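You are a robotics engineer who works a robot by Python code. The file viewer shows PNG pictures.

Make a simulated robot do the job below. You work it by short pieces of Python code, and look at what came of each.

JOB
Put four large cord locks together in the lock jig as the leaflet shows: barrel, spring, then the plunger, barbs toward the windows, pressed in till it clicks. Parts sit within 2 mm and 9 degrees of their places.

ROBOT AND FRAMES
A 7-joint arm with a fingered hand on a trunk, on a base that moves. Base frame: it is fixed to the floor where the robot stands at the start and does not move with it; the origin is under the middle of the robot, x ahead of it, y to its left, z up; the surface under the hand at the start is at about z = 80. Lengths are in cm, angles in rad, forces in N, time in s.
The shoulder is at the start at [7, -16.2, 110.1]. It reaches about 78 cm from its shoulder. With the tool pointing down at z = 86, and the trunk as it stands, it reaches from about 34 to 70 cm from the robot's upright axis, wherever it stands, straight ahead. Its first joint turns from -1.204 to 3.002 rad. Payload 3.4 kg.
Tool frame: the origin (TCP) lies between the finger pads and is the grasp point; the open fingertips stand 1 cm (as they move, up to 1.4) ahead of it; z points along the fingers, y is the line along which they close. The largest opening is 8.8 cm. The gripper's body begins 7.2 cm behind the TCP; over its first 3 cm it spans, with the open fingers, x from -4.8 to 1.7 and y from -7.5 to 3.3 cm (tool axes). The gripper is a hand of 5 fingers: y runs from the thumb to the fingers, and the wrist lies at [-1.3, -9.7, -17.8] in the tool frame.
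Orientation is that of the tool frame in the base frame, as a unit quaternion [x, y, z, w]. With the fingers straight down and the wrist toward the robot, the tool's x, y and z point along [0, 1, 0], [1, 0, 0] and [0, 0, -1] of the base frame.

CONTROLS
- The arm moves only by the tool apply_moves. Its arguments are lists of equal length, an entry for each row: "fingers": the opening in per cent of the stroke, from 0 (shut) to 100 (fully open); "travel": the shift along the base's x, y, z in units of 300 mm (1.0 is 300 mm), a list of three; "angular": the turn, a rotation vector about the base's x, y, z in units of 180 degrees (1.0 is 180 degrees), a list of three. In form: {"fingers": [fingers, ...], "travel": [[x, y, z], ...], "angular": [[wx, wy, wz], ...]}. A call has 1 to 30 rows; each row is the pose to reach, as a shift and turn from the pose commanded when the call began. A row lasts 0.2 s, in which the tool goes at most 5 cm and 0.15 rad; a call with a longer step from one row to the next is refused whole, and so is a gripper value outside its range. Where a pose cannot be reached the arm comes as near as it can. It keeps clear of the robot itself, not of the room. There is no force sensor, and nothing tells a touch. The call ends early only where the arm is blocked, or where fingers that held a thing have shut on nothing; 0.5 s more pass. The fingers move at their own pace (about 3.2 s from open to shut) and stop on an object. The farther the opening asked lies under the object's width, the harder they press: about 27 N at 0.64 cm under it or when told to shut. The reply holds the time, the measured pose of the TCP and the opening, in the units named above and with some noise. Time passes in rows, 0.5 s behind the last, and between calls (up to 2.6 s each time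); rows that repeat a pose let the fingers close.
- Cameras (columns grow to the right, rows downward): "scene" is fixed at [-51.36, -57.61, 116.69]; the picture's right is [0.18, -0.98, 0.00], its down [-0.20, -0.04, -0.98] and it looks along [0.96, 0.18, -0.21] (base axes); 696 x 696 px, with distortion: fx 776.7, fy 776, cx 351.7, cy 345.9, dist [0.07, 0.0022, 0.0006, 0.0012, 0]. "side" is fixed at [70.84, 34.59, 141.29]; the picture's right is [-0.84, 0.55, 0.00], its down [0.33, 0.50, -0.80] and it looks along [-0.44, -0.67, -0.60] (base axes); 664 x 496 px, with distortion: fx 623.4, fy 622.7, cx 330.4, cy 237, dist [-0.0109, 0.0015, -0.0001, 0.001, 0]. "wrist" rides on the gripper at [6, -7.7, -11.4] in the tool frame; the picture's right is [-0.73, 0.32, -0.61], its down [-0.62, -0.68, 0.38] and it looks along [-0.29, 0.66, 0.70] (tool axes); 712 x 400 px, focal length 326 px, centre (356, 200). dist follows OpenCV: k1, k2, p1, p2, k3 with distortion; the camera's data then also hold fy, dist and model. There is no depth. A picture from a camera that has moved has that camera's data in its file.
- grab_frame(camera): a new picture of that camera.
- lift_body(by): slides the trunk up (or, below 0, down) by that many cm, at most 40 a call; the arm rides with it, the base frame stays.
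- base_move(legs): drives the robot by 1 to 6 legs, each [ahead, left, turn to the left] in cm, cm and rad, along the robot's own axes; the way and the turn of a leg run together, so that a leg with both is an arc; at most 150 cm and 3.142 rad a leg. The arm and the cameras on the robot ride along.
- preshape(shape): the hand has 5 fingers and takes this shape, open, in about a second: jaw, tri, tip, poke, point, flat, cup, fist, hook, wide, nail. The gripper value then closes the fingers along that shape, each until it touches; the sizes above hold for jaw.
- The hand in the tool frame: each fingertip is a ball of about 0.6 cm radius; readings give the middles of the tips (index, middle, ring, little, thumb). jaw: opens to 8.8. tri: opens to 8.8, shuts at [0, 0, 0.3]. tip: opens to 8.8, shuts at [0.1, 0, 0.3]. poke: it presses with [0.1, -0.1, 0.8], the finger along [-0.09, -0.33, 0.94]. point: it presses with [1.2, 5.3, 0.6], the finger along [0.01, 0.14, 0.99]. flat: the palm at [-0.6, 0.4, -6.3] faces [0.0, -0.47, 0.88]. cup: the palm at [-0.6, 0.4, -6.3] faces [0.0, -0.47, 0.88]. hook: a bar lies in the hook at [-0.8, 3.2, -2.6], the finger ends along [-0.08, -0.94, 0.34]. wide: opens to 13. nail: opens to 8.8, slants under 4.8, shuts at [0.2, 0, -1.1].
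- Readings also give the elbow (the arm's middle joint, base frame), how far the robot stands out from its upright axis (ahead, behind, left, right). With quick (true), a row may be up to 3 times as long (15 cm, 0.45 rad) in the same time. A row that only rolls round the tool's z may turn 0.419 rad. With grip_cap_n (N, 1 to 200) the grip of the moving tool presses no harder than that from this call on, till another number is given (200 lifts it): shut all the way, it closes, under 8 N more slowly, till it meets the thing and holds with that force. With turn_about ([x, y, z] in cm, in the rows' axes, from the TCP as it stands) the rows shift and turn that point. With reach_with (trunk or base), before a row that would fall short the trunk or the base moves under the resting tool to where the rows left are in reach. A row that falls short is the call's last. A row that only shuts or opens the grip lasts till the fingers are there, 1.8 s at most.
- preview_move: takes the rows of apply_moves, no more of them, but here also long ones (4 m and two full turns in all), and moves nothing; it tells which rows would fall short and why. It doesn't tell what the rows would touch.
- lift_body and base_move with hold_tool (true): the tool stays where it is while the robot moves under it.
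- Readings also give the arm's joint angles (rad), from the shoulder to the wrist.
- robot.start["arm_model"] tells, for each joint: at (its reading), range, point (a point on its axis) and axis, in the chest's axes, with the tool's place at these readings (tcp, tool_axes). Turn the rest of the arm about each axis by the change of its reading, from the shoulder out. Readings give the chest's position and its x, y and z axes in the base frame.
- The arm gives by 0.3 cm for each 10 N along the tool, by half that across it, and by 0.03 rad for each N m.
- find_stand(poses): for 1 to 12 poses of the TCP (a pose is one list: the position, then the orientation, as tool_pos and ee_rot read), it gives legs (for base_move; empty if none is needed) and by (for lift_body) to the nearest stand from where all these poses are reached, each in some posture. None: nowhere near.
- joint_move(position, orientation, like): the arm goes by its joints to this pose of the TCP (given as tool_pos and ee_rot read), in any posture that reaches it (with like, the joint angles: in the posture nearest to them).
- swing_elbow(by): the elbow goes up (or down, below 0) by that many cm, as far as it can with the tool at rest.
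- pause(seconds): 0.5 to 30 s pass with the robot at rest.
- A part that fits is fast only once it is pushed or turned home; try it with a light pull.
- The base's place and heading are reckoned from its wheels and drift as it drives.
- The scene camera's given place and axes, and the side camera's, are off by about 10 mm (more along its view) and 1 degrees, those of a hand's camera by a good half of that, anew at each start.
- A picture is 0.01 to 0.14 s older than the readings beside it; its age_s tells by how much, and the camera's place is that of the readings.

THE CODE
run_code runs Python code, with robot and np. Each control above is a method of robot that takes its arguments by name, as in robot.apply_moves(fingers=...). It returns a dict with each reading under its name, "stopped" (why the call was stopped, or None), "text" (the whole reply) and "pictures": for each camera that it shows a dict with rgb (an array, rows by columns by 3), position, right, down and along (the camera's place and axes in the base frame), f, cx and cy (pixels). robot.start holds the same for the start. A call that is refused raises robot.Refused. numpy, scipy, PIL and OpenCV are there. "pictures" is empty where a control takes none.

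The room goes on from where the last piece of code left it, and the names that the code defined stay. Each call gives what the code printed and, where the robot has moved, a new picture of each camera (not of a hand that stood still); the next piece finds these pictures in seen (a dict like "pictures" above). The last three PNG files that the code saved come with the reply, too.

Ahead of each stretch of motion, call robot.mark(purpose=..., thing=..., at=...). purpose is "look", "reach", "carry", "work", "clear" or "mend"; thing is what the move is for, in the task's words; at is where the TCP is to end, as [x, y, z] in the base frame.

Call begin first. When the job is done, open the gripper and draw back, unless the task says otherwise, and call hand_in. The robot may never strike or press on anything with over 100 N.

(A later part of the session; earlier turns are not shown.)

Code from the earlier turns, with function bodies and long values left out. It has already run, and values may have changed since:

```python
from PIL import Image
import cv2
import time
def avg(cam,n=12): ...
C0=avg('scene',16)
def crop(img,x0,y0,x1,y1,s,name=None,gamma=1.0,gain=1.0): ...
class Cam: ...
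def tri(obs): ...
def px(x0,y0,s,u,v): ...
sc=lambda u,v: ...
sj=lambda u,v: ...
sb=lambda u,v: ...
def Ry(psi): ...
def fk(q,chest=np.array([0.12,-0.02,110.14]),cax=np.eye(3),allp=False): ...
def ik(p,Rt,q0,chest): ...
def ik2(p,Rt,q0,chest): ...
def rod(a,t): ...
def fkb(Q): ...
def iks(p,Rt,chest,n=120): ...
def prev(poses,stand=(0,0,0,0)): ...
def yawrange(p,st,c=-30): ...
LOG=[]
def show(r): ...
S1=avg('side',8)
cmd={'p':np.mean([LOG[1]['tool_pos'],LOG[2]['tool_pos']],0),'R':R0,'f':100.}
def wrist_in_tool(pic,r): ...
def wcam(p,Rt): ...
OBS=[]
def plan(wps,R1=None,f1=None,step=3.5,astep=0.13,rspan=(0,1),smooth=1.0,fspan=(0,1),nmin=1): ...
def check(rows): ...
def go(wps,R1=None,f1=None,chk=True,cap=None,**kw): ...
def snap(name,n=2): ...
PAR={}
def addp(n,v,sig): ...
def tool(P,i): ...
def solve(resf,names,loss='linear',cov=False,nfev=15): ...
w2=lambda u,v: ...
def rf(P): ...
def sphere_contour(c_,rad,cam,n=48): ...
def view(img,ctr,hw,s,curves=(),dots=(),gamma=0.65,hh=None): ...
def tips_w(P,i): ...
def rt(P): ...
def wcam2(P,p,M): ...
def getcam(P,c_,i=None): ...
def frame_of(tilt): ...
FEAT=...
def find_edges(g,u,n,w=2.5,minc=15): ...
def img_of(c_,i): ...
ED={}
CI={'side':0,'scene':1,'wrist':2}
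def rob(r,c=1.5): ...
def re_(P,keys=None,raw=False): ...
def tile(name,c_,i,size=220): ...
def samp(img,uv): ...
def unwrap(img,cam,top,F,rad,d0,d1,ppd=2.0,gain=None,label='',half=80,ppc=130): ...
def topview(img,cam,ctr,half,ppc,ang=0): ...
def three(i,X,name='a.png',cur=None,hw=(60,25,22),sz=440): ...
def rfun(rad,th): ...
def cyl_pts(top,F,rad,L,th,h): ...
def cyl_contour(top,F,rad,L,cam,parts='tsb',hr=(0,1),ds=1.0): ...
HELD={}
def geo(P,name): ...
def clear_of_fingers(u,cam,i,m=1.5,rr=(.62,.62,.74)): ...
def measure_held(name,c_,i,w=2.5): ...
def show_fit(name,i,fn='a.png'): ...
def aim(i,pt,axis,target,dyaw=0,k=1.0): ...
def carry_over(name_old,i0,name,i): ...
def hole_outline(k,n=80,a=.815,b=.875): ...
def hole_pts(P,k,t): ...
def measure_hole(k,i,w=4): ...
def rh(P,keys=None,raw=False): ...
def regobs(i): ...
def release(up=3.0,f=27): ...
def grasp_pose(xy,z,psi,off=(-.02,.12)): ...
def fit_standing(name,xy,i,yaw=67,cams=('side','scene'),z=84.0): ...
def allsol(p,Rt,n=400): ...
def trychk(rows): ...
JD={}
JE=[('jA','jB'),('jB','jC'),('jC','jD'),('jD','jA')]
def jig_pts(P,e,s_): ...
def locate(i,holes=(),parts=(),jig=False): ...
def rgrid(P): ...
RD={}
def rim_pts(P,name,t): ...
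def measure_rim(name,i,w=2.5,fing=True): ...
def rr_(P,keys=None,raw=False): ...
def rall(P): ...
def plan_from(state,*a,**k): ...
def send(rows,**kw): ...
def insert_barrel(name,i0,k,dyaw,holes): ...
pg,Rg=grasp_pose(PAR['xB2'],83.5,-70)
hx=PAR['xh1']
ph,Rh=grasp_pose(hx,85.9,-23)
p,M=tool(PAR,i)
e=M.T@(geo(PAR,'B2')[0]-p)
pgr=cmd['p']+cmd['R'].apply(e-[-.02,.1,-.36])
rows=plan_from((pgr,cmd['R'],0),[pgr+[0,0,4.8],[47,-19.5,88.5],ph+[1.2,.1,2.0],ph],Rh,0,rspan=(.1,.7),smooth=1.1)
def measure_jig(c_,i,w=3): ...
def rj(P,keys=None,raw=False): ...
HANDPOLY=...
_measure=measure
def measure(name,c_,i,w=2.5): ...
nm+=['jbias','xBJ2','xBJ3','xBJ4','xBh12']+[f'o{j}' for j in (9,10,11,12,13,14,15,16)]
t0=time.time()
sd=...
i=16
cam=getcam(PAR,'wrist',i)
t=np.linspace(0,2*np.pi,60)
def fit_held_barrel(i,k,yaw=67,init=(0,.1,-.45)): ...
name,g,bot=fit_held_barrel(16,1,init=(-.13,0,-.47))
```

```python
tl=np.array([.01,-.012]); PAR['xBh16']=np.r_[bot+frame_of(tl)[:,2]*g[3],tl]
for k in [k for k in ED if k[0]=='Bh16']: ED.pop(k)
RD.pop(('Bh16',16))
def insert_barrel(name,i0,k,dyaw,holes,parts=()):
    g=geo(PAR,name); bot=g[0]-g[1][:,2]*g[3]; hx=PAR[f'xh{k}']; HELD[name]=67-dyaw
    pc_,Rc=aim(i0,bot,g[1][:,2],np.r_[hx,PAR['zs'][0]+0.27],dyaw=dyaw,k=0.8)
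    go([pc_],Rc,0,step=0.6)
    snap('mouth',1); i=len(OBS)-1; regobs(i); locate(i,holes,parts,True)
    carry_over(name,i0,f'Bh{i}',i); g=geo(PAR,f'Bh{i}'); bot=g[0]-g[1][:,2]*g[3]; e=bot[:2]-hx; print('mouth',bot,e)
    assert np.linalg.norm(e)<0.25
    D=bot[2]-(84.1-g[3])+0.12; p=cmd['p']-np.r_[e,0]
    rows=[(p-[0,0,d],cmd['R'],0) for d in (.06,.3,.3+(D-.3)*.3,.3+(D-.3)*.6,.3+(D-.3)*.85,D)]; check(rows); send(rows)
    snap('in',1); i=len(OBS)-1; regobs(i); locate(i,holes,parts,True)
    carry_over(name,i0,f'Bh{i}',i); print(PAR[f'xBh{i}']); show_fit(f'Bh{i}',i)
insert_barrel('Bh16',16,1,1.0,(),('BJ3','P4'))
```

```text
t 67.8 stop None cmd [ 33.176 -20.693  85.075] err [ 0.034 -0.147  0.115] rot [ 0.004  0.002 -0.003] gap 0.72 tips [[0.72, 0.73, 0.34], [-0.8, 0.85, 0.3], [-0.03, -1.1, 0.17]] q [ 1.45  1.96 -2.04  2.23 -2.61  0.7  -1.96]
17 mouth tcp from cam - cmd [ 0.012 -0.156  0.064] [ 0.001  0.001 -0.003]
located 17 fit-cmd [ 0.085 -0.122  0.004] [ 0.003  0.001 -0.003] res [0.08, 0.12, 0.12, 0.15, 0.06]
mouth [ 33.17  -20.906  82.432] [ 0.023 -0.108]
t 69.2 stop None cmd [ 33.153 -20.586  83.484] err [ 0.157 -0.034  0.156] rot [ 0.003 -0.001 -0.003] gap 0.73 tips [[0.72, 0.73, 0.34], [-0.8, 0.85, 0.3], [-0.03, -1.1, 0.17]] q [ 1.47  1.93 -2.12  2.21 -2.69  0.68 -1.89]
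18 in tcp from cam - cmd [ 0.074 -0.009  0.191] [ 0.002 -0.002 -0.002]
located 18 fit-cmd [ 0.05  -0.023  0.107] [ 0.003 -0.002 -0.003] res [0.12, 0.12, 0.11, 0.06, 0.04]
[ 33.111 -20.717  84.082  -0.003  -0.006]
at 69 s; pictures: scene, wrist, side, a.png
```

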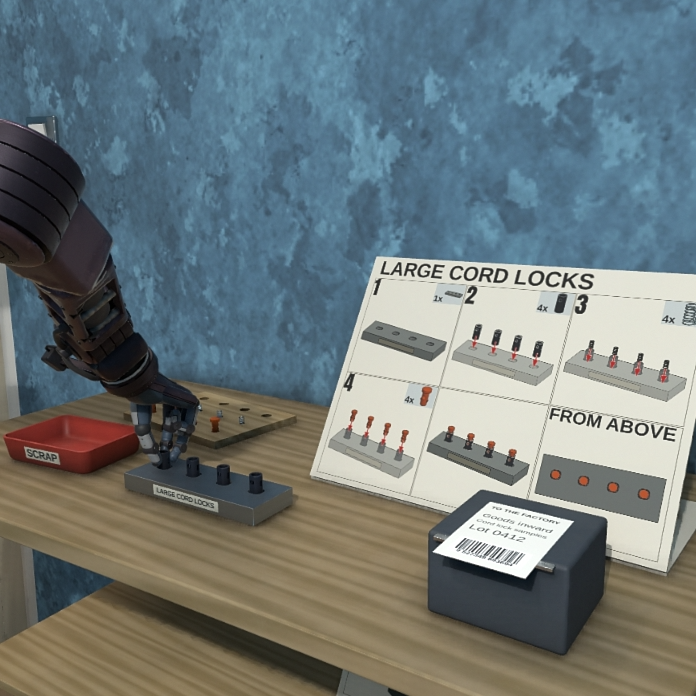

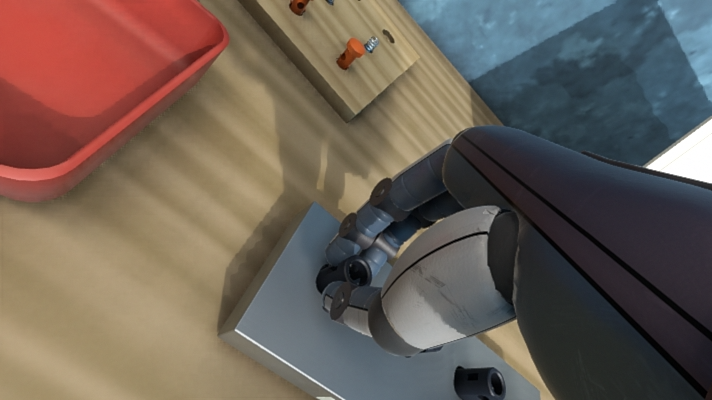

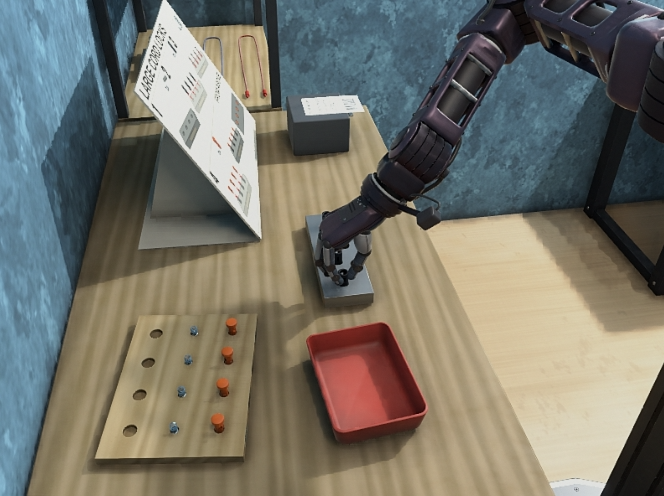

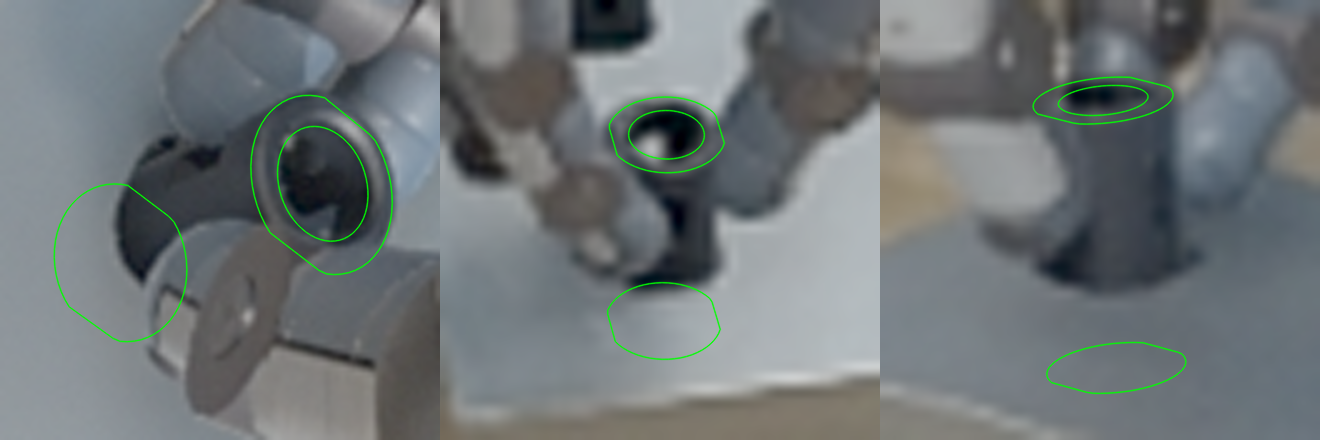

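```python
for k in range(1,5): addp(f'xS{k}',(PAR[f'xP{k}']+PAR[f'xB{k}'])/2,.1); print(PAR[f'xS{k}'])
t=np.linspace(0,2*np.pi,40)
def stile(k,c_,i,hw,rad=.42,zt=82.3,size=260):
    cam=getcam(PAR,c_,i); top=np.r_[PAR[f'xS{k}'],zt]; g=(top,np.eye(3),rad,zt-PAR['zs'][1])
    s_=int(np.ceil(size/2/hw)); c=cam.proj(top-[0,0,.6])
    return np.vstack([cv2.resize(view(img_of(c_,i),c,hw,s_,cu,gamma=.9),(size,size),interpolation=cv2.INTER_AREA) for cu in ([],[cam.proj(cyl_pts(*g,t,t*0+h)) for h in (0,1)])])
Image.fromarray(np.hstack([stile(1,'wrist',11,26),stile(2,'wrist',3,26),stile(2,'wrist',1,16),stile(4,'wrist',16,13),stile(4,'scene',None,8)])).save('a.png')
crop(C0['rgb'],560,295,696,410,8,'b.png');
```

```text
[ 62.28  -11.116]
[ 59.678 -15.371]
[ 57.067 -19.631]
[ 54.46  -23.898]
at 69 s; pictures: a.png, b.png
```

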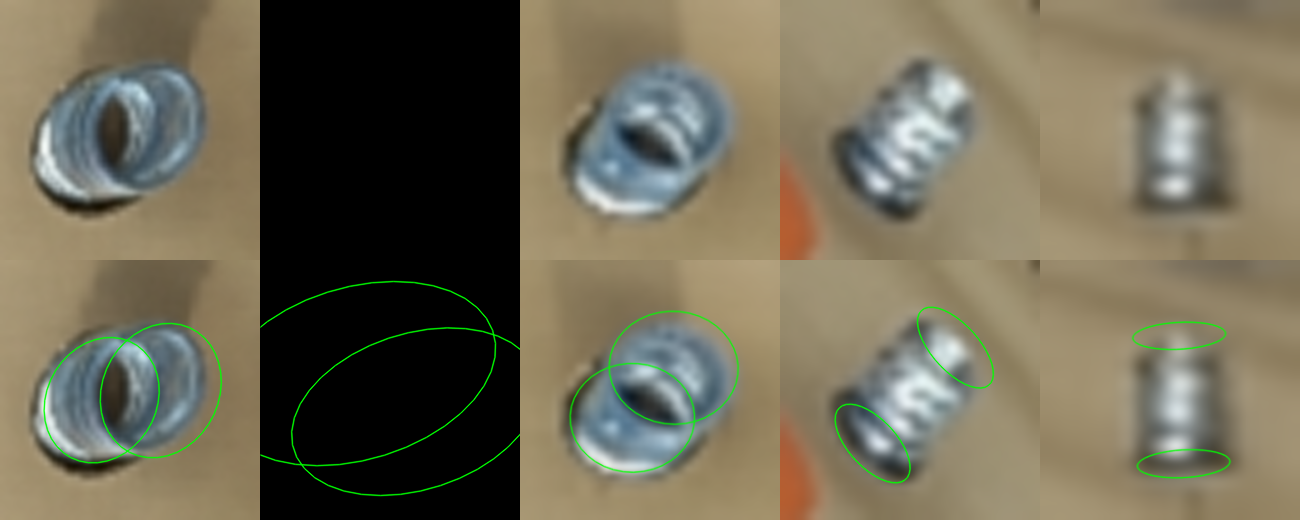

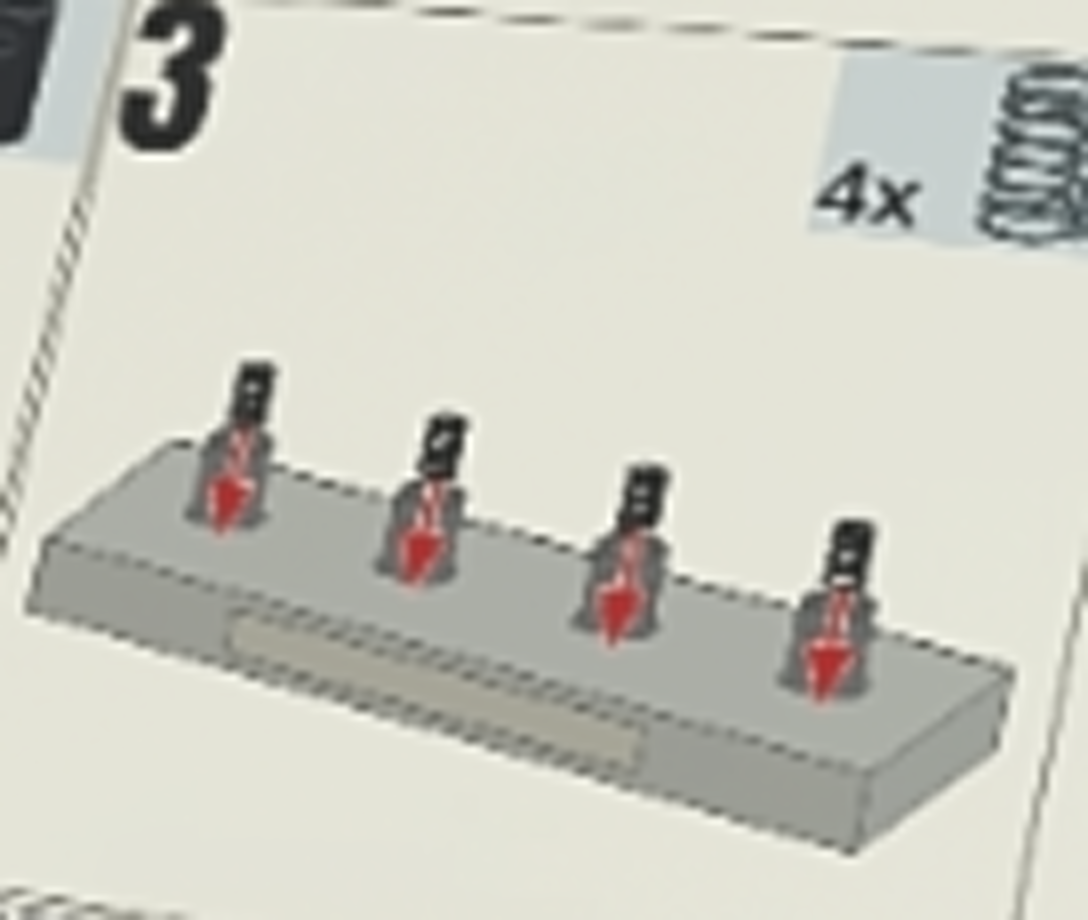

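```python
rows=release(3.6,22); rows+=plan_from(rows[0],[cmd['p']+[0,0,2.8],cmd['p']+[2.5,-.4,3.8]],None,22,smooth=.6); check(rows); r=send(rows)
robot.mark(purpose='reach',thing='spring',at=[*map(float,PAR['xS4']),82.0])
r=robot.preshape(shape='tip'); show(r); cmd['f']=100.; r['cmd']=dict(cmd); LOG.append(r)
pg,Rg=grasp_pose(PAR['xS4'],83.9,-35,off=(.05,0))
rows=plan([pg+[0,0,3.4],pg],Rg,24,smooth=1.1,fspan=(0,.5),rspan=(0,.8),nmin=12); check(rows); print(len(rows)); r=send(rows)
o=snap('S4 hover',2); i=len(OBS)-1; regobs(i)
fit_standing('BJ1',PAR['xh1'],i)
three(i,tool(PAR,i)[0]-[0,0,1.2],hw=(60,25,22));
```

```text
t 71.3 stop None cmd [ 35.653 -20.986  87.284] err [0.097 0.086 0.166] rot [ 0.004  0.002 -0.005] gap 1.99 tips [[0.73, 1.46, 0.25], [-0.69, 1.59, 0.24], [-0.02, -1.58, 0.12]] q [ 1.44  1.92 -1.92  2.21 -2.46  0.76 -2.04]
{'stopped': None, 't': 72.2, 'tool_pos': [35.75, -20.89, 87.44], 'ee_rot': [0.83, 0.557, 0.002, 0.004], 'finger_gap': 8.33, 'fingertips': [[0.19, 4.94, 0.31], [-0.74, -0.36, -3.8], [-2.03, -0.62, -4.73], [-3.08, -0.72, -5.19], [0.06, -5.02, 0.11]], 'joint angles': [1.443, 1.915, -1.918, 2.21, -2.461, 0.761, -2.04], 'elbow': [2.99, -23.44, 116.23], 'robot x, y, heading': [3.94, 22.8, -0.005], 'chest position': [3.85, 22.38, 115.89]}
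12
t 75.8 stop None cmd [ 54.431 -23.879  83.84 ] err [0.009 0.179 0.06 ] rot [0.    0.    0.003] gap 1.93 tips [[0.02, 1.65, 0.33], [-0.71, -0.37, -4.0], [0.01, -1.69, 0.14]] q [ 1.43  1.26 -1.91  1.5  -2.29  0.78 -1.85]
19 S4 hover tcp from cam - cmd [ 0.044 -0.042 -0.004] [-0.004  0.     0.005]
BJ1 [ 33.178 -20.772  84.113   0.004  -0.013] [0.026 0.022 0.018 0.023 0.02 ]
at 76 s; pictures: scene, wrist, side, a.png
```

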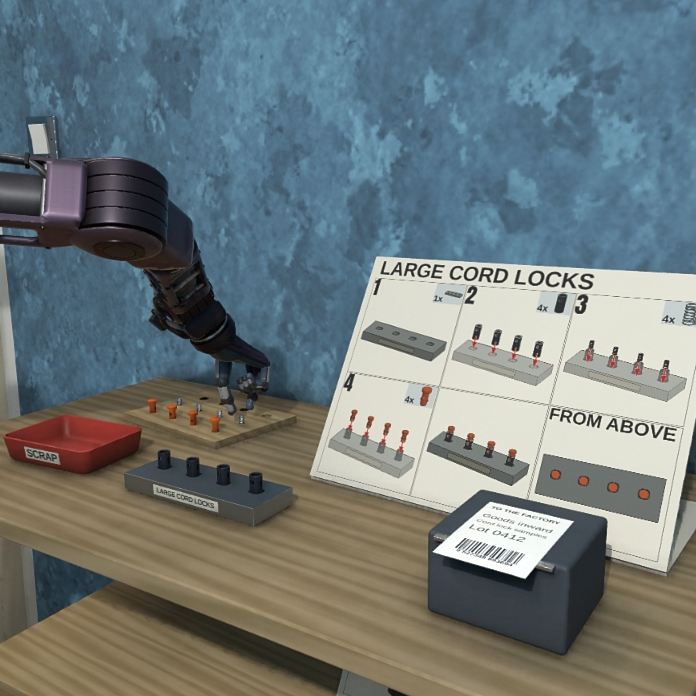

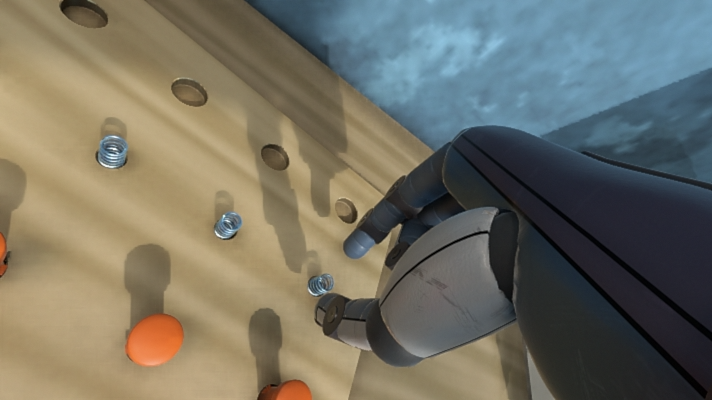

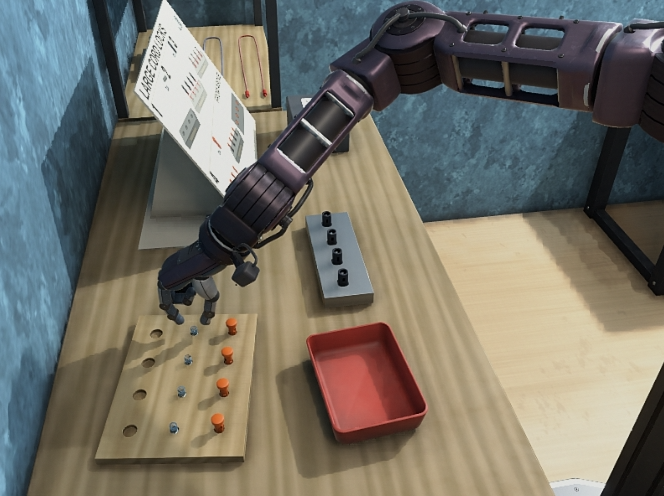

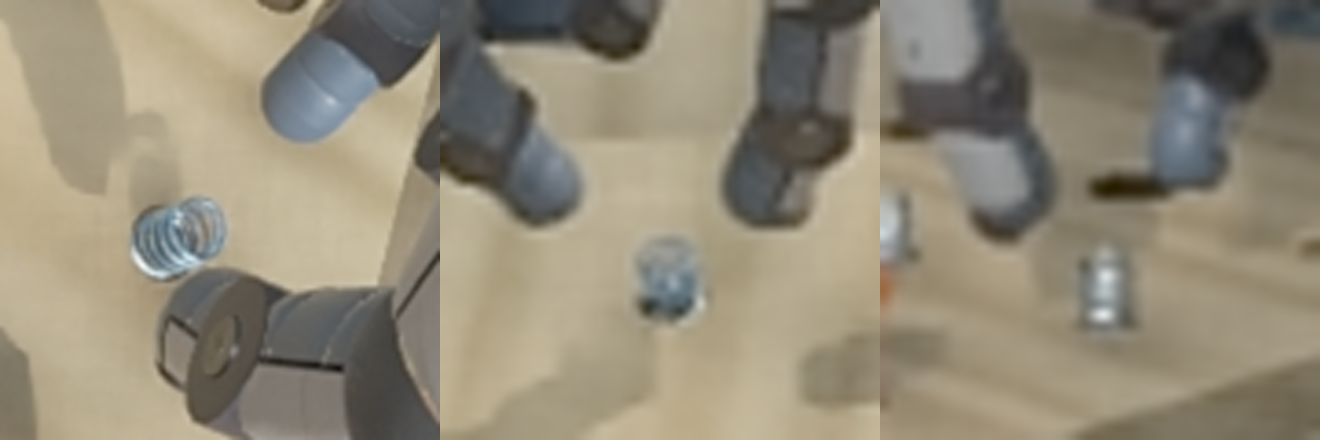

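```python
addp('dimS',[.41,82.12,1.45],[.03,.1,.2])
_geo=geo
def geo(P,name):
    if name[0]=='S':
        if name in HELD: x=P['x'+name]; return x[:3],frame_of(x[3:5]),P['dimS'][0],P['dimS'][2]
        return np.r_[P['x'+name],P['dimS'][1]],np.eye(3),P['dimS'][0],P['dimS'][1]-P['zs'][1]
    return _geo(P,name)
_measure2=measure
def measure(name,c_,i,w=2.5):
    if name[0]!='S': return _measure2(name,c_,i,w)
    cam=getcam(PAR,c_,i); g=geo(PAR,name); th,h,u,n=cyl_contour(*g,cam,'ts',(0.03,0.7))
    off,con=find_edges(FEAT['blue'](img_of(c_,i)),u,n,w,14); ok=np.isfinite(off)
    if i is not None: ok&=clear_of_fingers(u,cam,i)
    ED[name,c_,i]=dict(th=th[ok],h=h[ok],n=n[ok],q=(u+n*off[:,None])[ok])
SV=[(f'S{k}','wrist',1) for k in (1,2,3,4)]+[(f'S{k}','wrist',0) for k in (1,2,3)]+[('S1','wrist',11),('S2','wrist',2),('S2','wrist',3),('S4','wrist',16),('S3','wrist',16),('S4','wrist',12)]+[(n,'wrist',19) for n in ('S2','S3','S4','P3')]+[(f'S{k}','side',None) for k in (1,2,3,4)]
print(getcam(PAR,'wrist',3).proj(np.array([np.r_[PAR[f'xS{k}'],82] for k in (2,3)])))
SV=[(('S3',)+v[1:]) if v[0]=='S2' and v[2] in (2,3) else v for v in SV]
ns=['dimS','o19','o11']+[f'xS{k}' for k in (1,2,3,4)]
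for it in range(3):
    for v in SV: measure(*v,w=3.5 if it==0 else 2)
    sd=solve(lambda P:re_(P,SV+[('B1','wrist',11)]),ns,nfev=6)
for n in ns: print(n,PAR[n],sd[n])
i=19;p,M=tool(PAR,i); print('top in tool',M.T@(geo(PAR,'S4')[0]-p),p-cmd['p'])
Image.fromarray(np.hstack([tile(*v,260) for v in (('S4','wrist',19),('S3','wrist',19),('S2','wrist',19),('S1','wrist',11),('S4','scene',None))])).save('a.png')
```

```text
[[-44.134 308.829]
 [163.588 366.48 ]]
dimS [ 0.418 82.21   1.45 ] [0.002 0.01  0.2  ]
o19 [-0.006 -0.003 -0.034 -0.001 -0.    -0.001] [0.006 0.004 0.016 0.001 0.001 0.001]
o11 [ 0.039 -0.013 -0.053 -0.     0.001  0.002] [0.009 0.01  0.018 0.001 0.001 0.001]
xS1 [ 62.296 -11.087] [0.007 0.005]
xS2 [ 59.623 -15.372] [0.007 0.006]
xS3 [ 57.074 -19.566] [0.002 0.003]
xS4 [ 54.42  -23.859] [0.007 0.009]
top in tool [-0.004 -0.024  1.637] [0.01  0.014 0.007]
at 76 s; pictures: a.png
```

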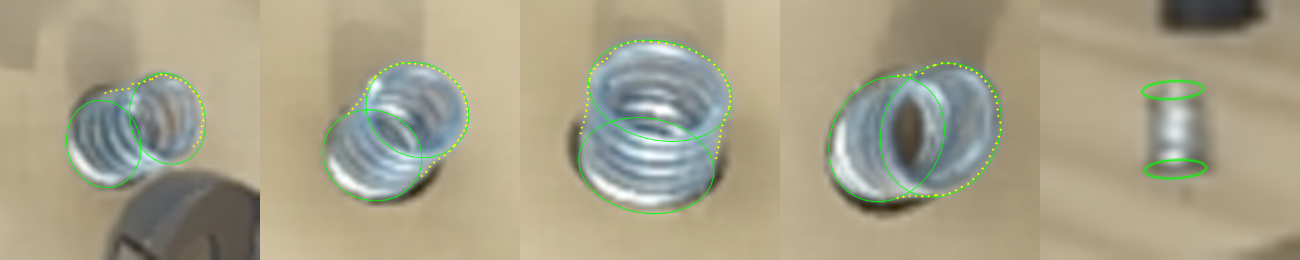

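```python
THING='spring'
p1=cmd['p']+cmd['R'].apply([-.04,-.02,1.78])
rows=plan([p1],None,24,step=1.0)+[(p1,cmd['R'],0)]
r=send(rows,grip_cap_n=5)
o=snap('S4 grip',2); i=len(OBS)-1; regobs(i); locate(i,(),('S3','S2','P3'))
g=geo(PAR,'S4')
three(i,tool(PAR,i)[0]-[0,0,.3],hw=(44,18,16),cur=[cyl_pts(*g,t,t*0+h) for h in (0,1)]);
```

```text
t 77.9 stop None cmd [ 54.392 -23.9    82.06 ] err [0.168 0.07  0.17 ] rot [-0.001 -0.003  0.005] gap 0.51 tips [[0.15, 0.74, 0.44], [-0.74, -0.28, -4.4], [0.04, -0.97, 0.2]] q [ 1.39  1.24 -1.91  1.48 -2.33  0.74 -1.81]
20 S4 grip tcp from cam - cmd [-0.119  0.078  0.155] [-0.001 -0.002  0.004]
located 20 fit-cmd [0.011 0.041 0.141] [-0.001 -0.004  0.003] res [0.16, 0.25, 0.11]
at 78 s; pictures: scene, wrist, side, a.png
```

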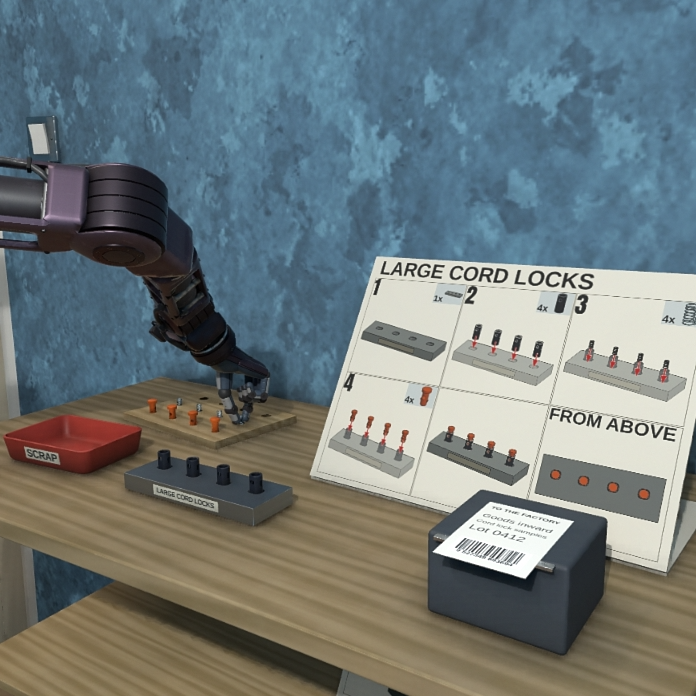

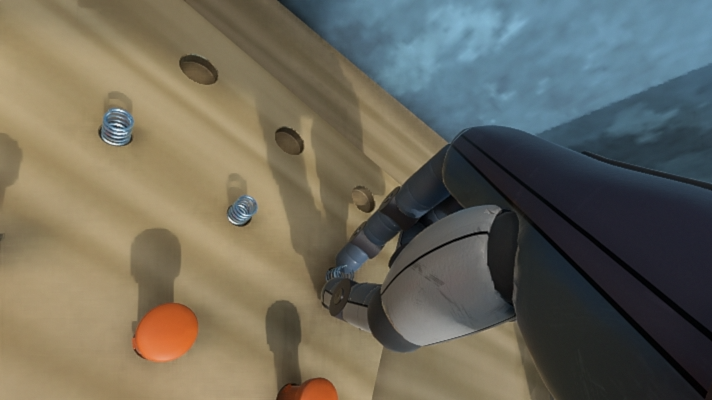

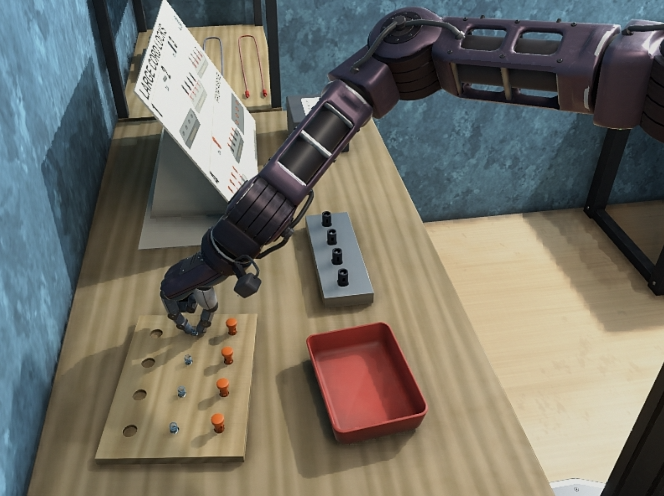

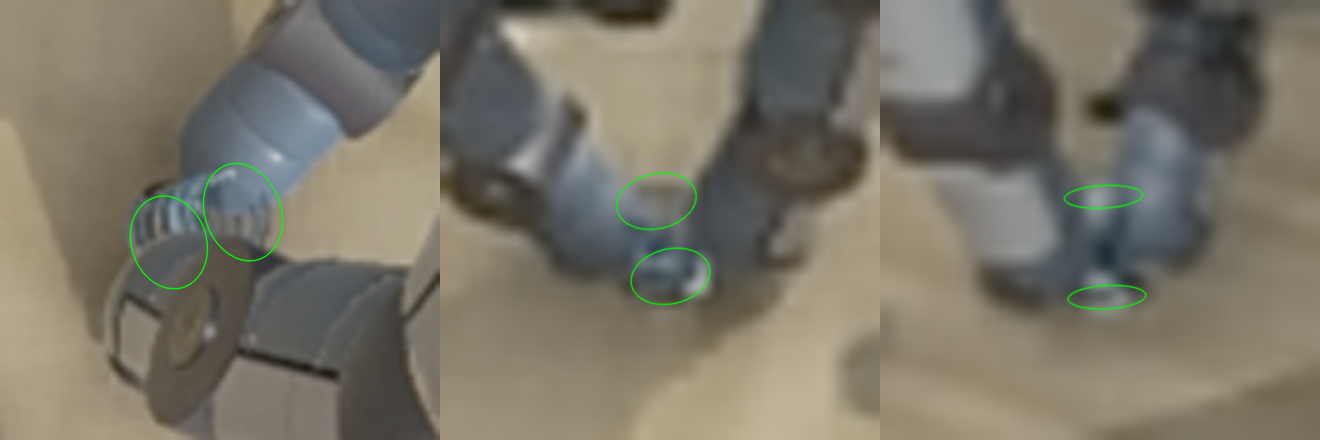

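```python
hx=PAR['xBJ4'][:2]; ph,Rh=grasp_pose(hx,86.5,-35,off=(.05,-.05))
robot.mark(purpose='carry',thing='spring',at=[*map(float,hx),85.0])
rows=plan([cmd['p']+[0,0,4.2],[42,-27,87.5],ph+[1.2,.5,1.3],ph],Rh,0,smooth=1.0); print(len(rows)); check(rows); r=send(rows)
o=snap('S4 over BJ4',3); i=len(OBS)-1; regobs(i); locate(i,(),('BJ2','BJ3'),True)
p,M=tool(PAR,i); HELD['Sh21']=0; addp('xSh21',np.r_[p+M@[.05,-.05,0],0,0],[.2,.2,.15,.1,.1]); g=geo(PAR,'Sh21'); gb=geo(PAR,'BJ4')
a=three(i,p-[0,0,1.2],None,hw=(44,20,20)); b=three(i,p-[0,0,1.2],None,hw=(44,20,20),cur=[cyl_pts(*g,t,t*0+h) for h in (0,1)]+[(rim_pts(PAR,'BJ4',t),(255,0,0))])
Image.fromarray(np.vstack([a,b])).save('a.png')
```

```text
13
t 81.8 stop None cmd [ 27.445 -34.017  86.44 ] err [ 0.085  0.057 -0.08 ] rot [ 0.001 -0.002  0.005] gap 0.46 tips [[0.15, 0.74, 0.44], [-0.76, -0.19, -4.83], [0.04, -0.97, 0.2]] q [ 1.39  2.11 -1.92  1.88 -2.14  0.5  -2.38]
21 S4 over BJ4 tcp from cam - cmd [-0.031 -0.023 -0.141] [-0.002 -0.001  0.004]
located 21 fit-cmd [-0.007  0.019 -0.103] [ 0.001 -0.     0.004] res [0.21, 0.24, 0.09, 0.12, 0.22]
at 82 s; pictures: scene, wrist, side, a.png
```

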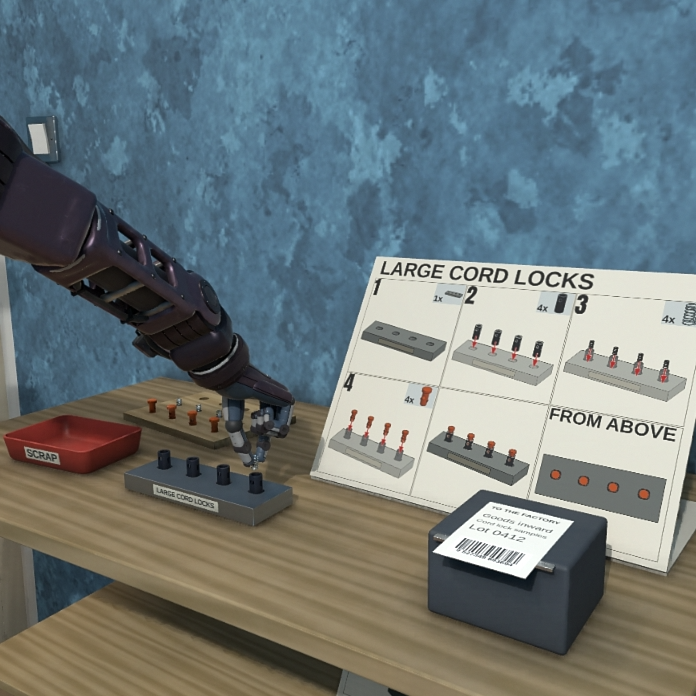

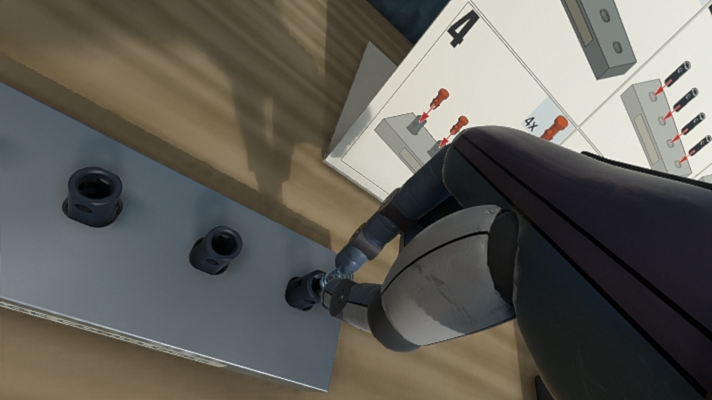

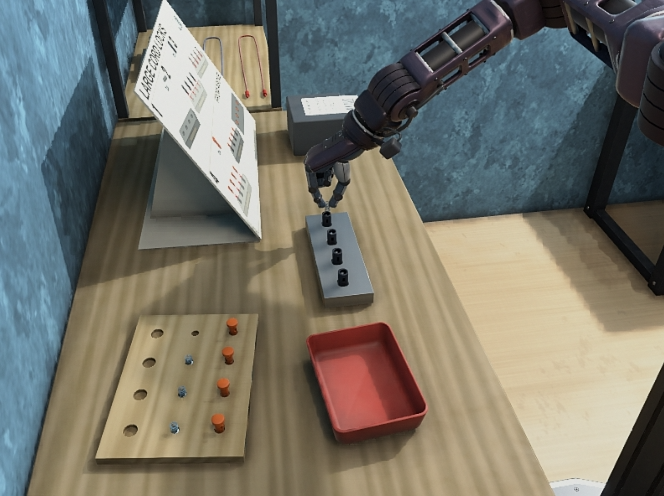

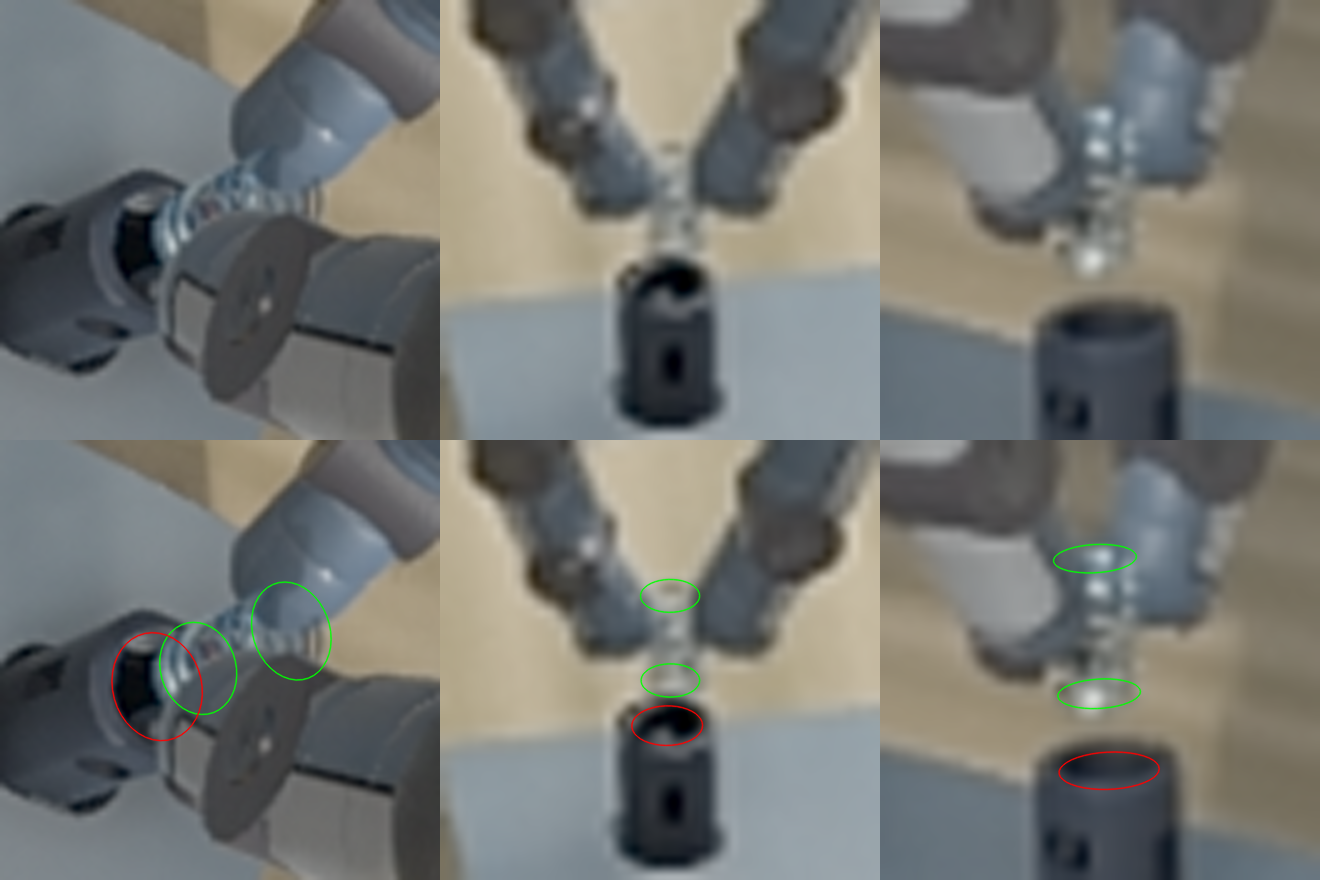

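```python
def chroma(a): return 255*np.clip((a[...,2]/(a[...,0]+1)-0.55)/0.6,0,1)
def ortho(i,c_,X,hw=1.0,z0=-1.2,z1=1.6,ppc=110,f=None):
    """picture resampled on the upright plane through X that faces the camera"""
    cam=getcam(PAR,c_,i); v=X[:2]-cam.pos[:2]; v/=np.linalg.norm(v); rt_=np.array([v[1],-v[0],0])
    A,Z=np.meshgrid(np.arange(-hw,hw,1/ppc)+.5/ppc,np.arange(z1,z0,-1/ppc)); im=img_of(c_,i)
    return samp(im if f is None else f(im),cam.proj(X+A[...,None]*rt_+Z[...,None]*np.array([0,0,1.]))),rt_
def spring_view(i,name,k,fn='a.png'):
    g=geo(PAR,name); bot=g[0]-g[1][:,2]*g[3]; T=[]
    for c_,hw in (('wrist',27),('side',12),('scene',13)):
        cam=getcam(PAR,c_,i); th,h,u,n=cyl_contour(*g,cam,'tsb'); hull=cv2.convexHull(u.astype(np.float32))[:,0]
        cur=[hull,(cam.proj(rim_pts(PAR,f'BJ{k}',t)),(255,0,0))]; im=img_of(c_,i); c=cam.proj(bot+[0,0,.2]); s_=int(np.ceil(165/hw))
        ims=[im] if c_=='wrist' else [im,np.repeat(chroma(im)[...,None],3,2)]
        T+=[cv2.resize(view(m,c,hw,s_,cur,gamma=.7),(270,270),interpolation=cv2.INTER_AREA) for m in ims]
    Image.fromarray(np.hstack(T)).save(fn)
    p,M=tool(PAR,i); print('foot',bot,'minus bore',bot[:2]-PAR[f'xBJ{k}'][:2],'in tool',M.T@(bot-p),'axis',g[1][:,2])
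def set_spring(i,top_t,bot_t):
    p,M=tool(PAR,i); a=p+M@top_t; b=p+M@bot_t; ax=(a-b)/np.linalg.norm(a-b); name=f'Sh{i}'; HELD[name]=0
    addp('x'+name,np.r_[b+ax*PAR['dimS'][2],ax[:2]],[.1,.1,.1,.08,.08]); return name
PAR['dimS'][2]=1.52
name=set_spring(21,[.05,-.03,.05],[.05,-.14,1.56]); spring_view(21,name,4)
```

```text
foot [ 27.352 -33.876  84.778] minus bore [-0.081  0.131] in tool [ 0.05 -0.14  1.56] axis [ 0.06  -0.042  0.997]
at 82 s; pictures: a.png
```

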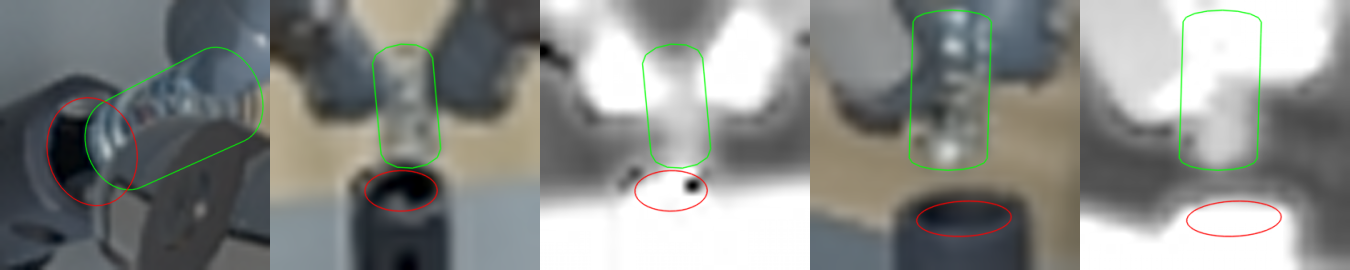

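```python
name=set_spring(21,[.05,-.03,.02],[.06,-.12,1.53]); g=geo(PAR,name); bot=g[0]-g[1][:,2]*g[3]
pc_,Rc=aim(21,bot,g[1][:,2],PAR['xBJ4'][:3]+[0,0,.1],k=0.7)
r=go([pc_],Rc,0,step=0.5,nmin=2)
o=snap('S mouth',2); i=len(OBS)-1; regobs(i); locate(i,(),('BJ2','BJ3'),True)
name=set_spring(i,[.05,-.03,.02],[.06,-.12,1.53]); spring_view(i,name,4)
```

```text
t 82.5 stop None cmd [ 27.456 -34.102  85.841] err [ 0.114 -0.038 -0.081] rot [ 0.001 -0.003  0.003] gap 0.46 tips [[0.15, 0.74, 0.44], [-0.76, -0.19, -4.83], [0.04, -0.97, 0.2]] q [ 1.45  2.12 -1.99  1.89 -2.25  0.48 -2.32]
22 S mouth tcp from cam - cmd [ 0.094 -0.133 -0.08 ] [-0.003 -0.001  0.004]
located 22 fit-cmd [ 0.089 -0.045 -0.047] [ 0.    -0.001  0.003] res [0.24, 0.27, 0.15, 0.13, 0.21]
foot [ 27.53  -34.071  84.26 ] minus bore [ 0.097 -0.064] in tool [ 0.06 -0.12  1.53] axis [ 0.013 -0.012  1.   ]
at 82 s; pictures: scene, wrist, side, a.png
```

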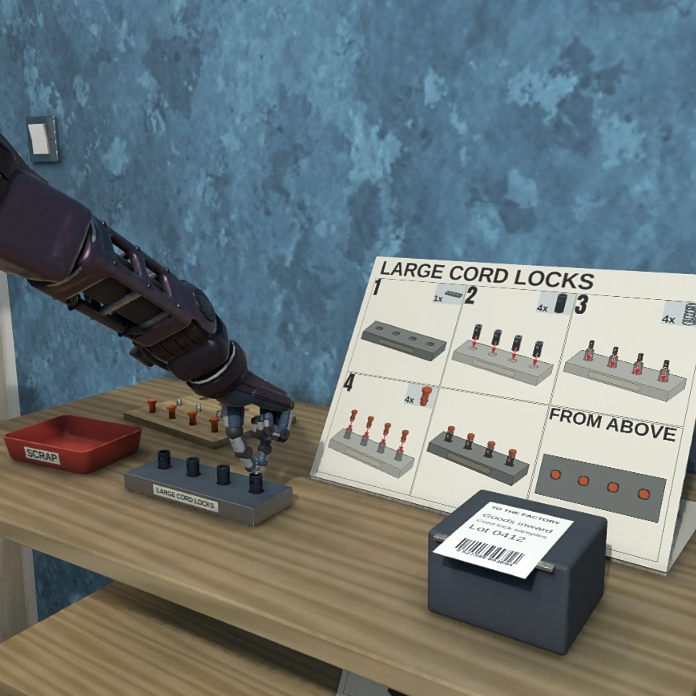

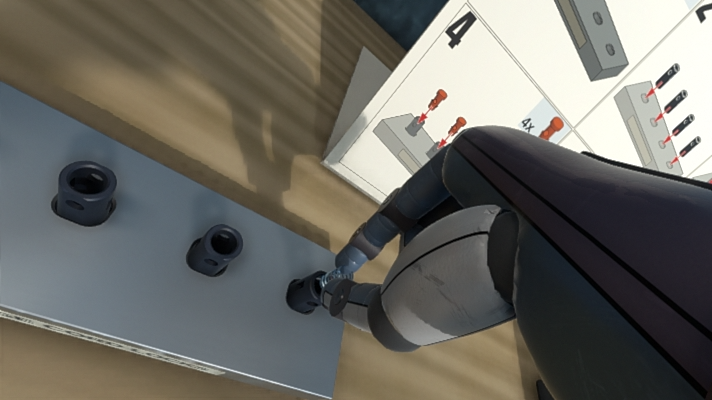

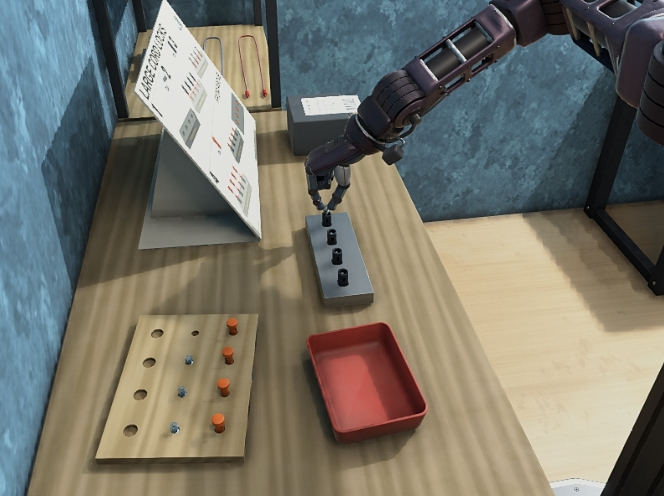

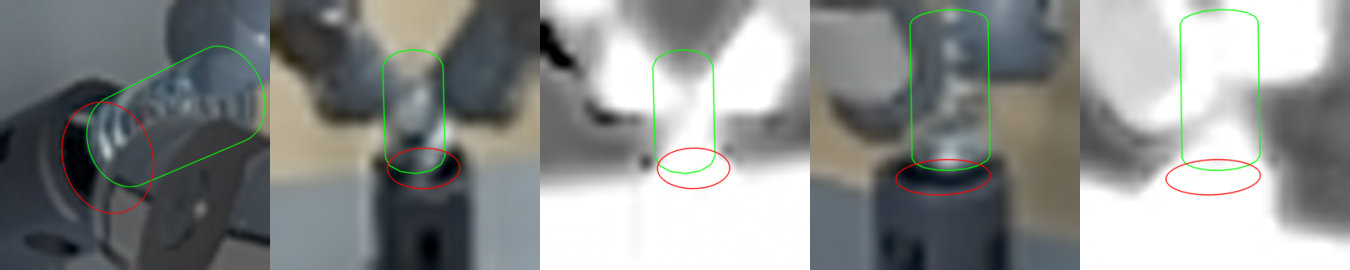

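```python
p=cmd['p']+[-.08,.05,0]
r=send([(p-[0,0,d],cmd['R'],0) for d in (0.02,.2,.45,.68)])
o=snap('S in',2); i=len(OBS)-1; regobs(i); locate(i,(),('BJ2','BJ3'),True)
name=set_spring(i,[.05,-.03,.02],[.06,-.12,1.53]); spring_view(i,name,4)
```

```text
t 83.6 stop None cmd [ 27.376 -34.052  85.161] err [ 0.214 -0.108  0.049] rot [-0.002 -0.002  0.003] gap 0.46 tips [[0.15, 0.74, 0.44], [-0.76, -0.19, -4.83], [0.04, -0.97, 0.2]] q [ 1.47  2.11 -2.01  1.88 -2.27  0.47 -2.31]
23 S in tcp from cam - cmd [ 0.073 -0.002 -0.01 ] [-0.002  0.     0.004]
located 23 fit-cmd [ 0.192 -0.038  0.025] [-0.    -0.     0.003] res [0.2, 0.23, 0.27, 0.25, 0.24]
foot [ 27.553 -34.016  83.652] minus bore [ 0.12  -0.008] in tool [ 0.06 -0.12  1.53] axis [ 0.013 -0.011  1.   ]
at 84 s; pictures: scene, wrist, side, a.png
```

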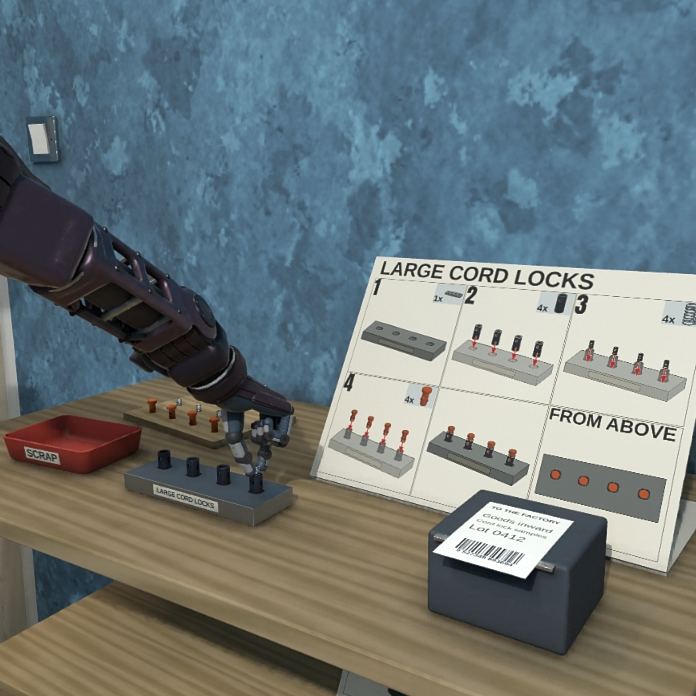

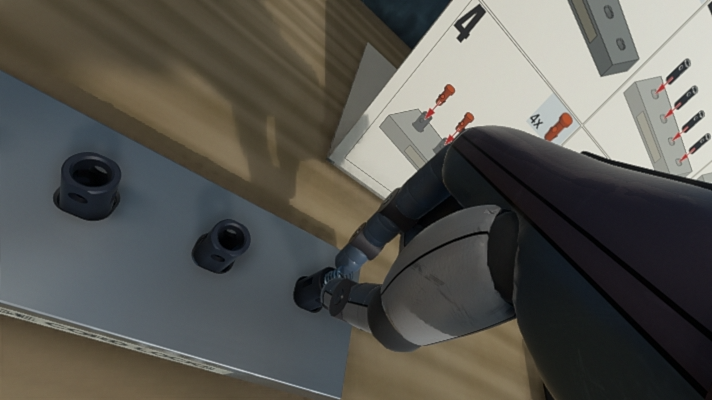

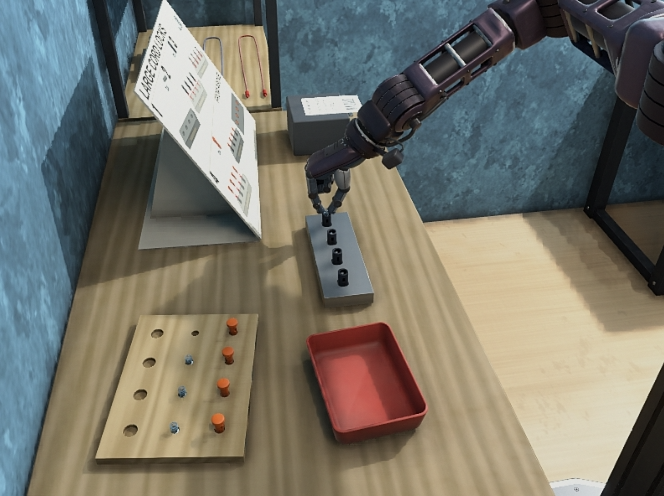

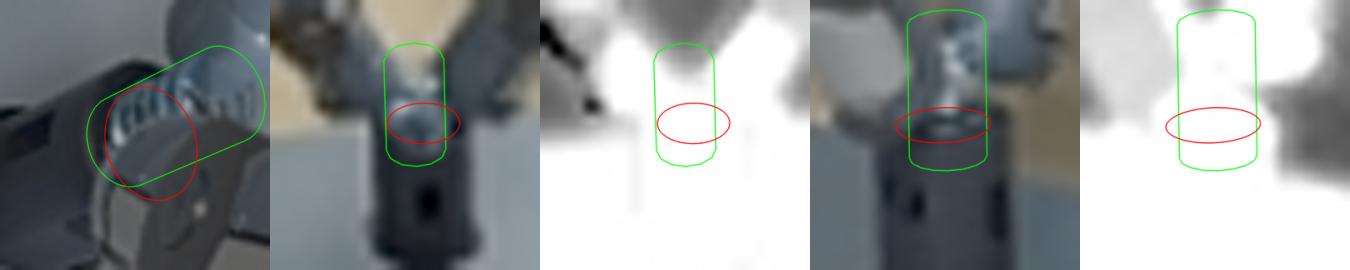

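```python
r=send(release(2.5,22))
o=snap('S released',2); i=len(OBS)-1; regobs(i); locate(i,(),('BJ2','BJ3'),True)
three(i,PAR['xBJ4'][:3],hw=(44,20,20));
# has the board moved?
def board_shift(i,ref=S1):
    cam=getcam(PAR,'side'); c=np.r_[(PAR['xbA']+PAR['xbC'])/2,PAR['zs'][1]]
    a,b=[topview(im,cam,c,16,12).mean(2).astype(np.float32) for im in (ref['rgb'],img_of('side',i))]
    m=np.zeros(a.shape,np.uint8); q=np.array([(PAR['xb'+k]-c[:2])*1.02*[1,-1]*12+192 for k in 'ABCD']); cv2.fillPoly(m,[q.astype(np.int32)],1)
    cc,W=cv2.findTransformECC(a,b,np.eye(2,3,dtype=np.float32),cv2.MOTION_EUCLIDEAN,(3,100,1e-6),m,1)
    f=lambda xy:((W@np.r_[(xy-c[:2])*[1,-1]*12+191.5,1])-191.5)/12*[1,-1]+c[:2]
    print('board',cc,'turn',np.degrees(W[0,1]),'shift at S1,S4',f(PAR['xS1'])-PAR['xS1'],f(PAR['xS4'])-PAR['xS4']); return f
for j in (18,24): fb=board_shift(j,OBS[16]['side'])
```

```text
t 85.0 stop None cmd [ 27.376 -34.052  85.161] err [ 0.204 -0.108  0.059] rot [-0.002 -0.002  0.003] gap 2.23 tips [[-0.08, 1.54, 0.34], [-0.69, -0.31, -4.03], [-0.06, -1.58, 0.22]] q [ 1.47  2.11 -2.01  1.88 -2.27  0.47 -2.31]
24 S released tcp from cam - cmd [ 0.071 -0.002 -0.011] [-0.002  0.     0.004]
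located 24 fit-cmd [ 0.19  -0.036  0.027] [-0.     0.     0.003] res [0.22, 0.21, 0.23, 0.2, 0.24]
board 0.9912027817081513 turn -0.00042708023 shift at S1,S4 [-0.001 -0.002] [-0.001 -0.002]
board 0.8821619776744529 turn -0.27241483 shift at S1,S4 [-0.04   0.029] [-0.101  0.067]
at 85 s; pictures: scene, wrist, side, a.png
```

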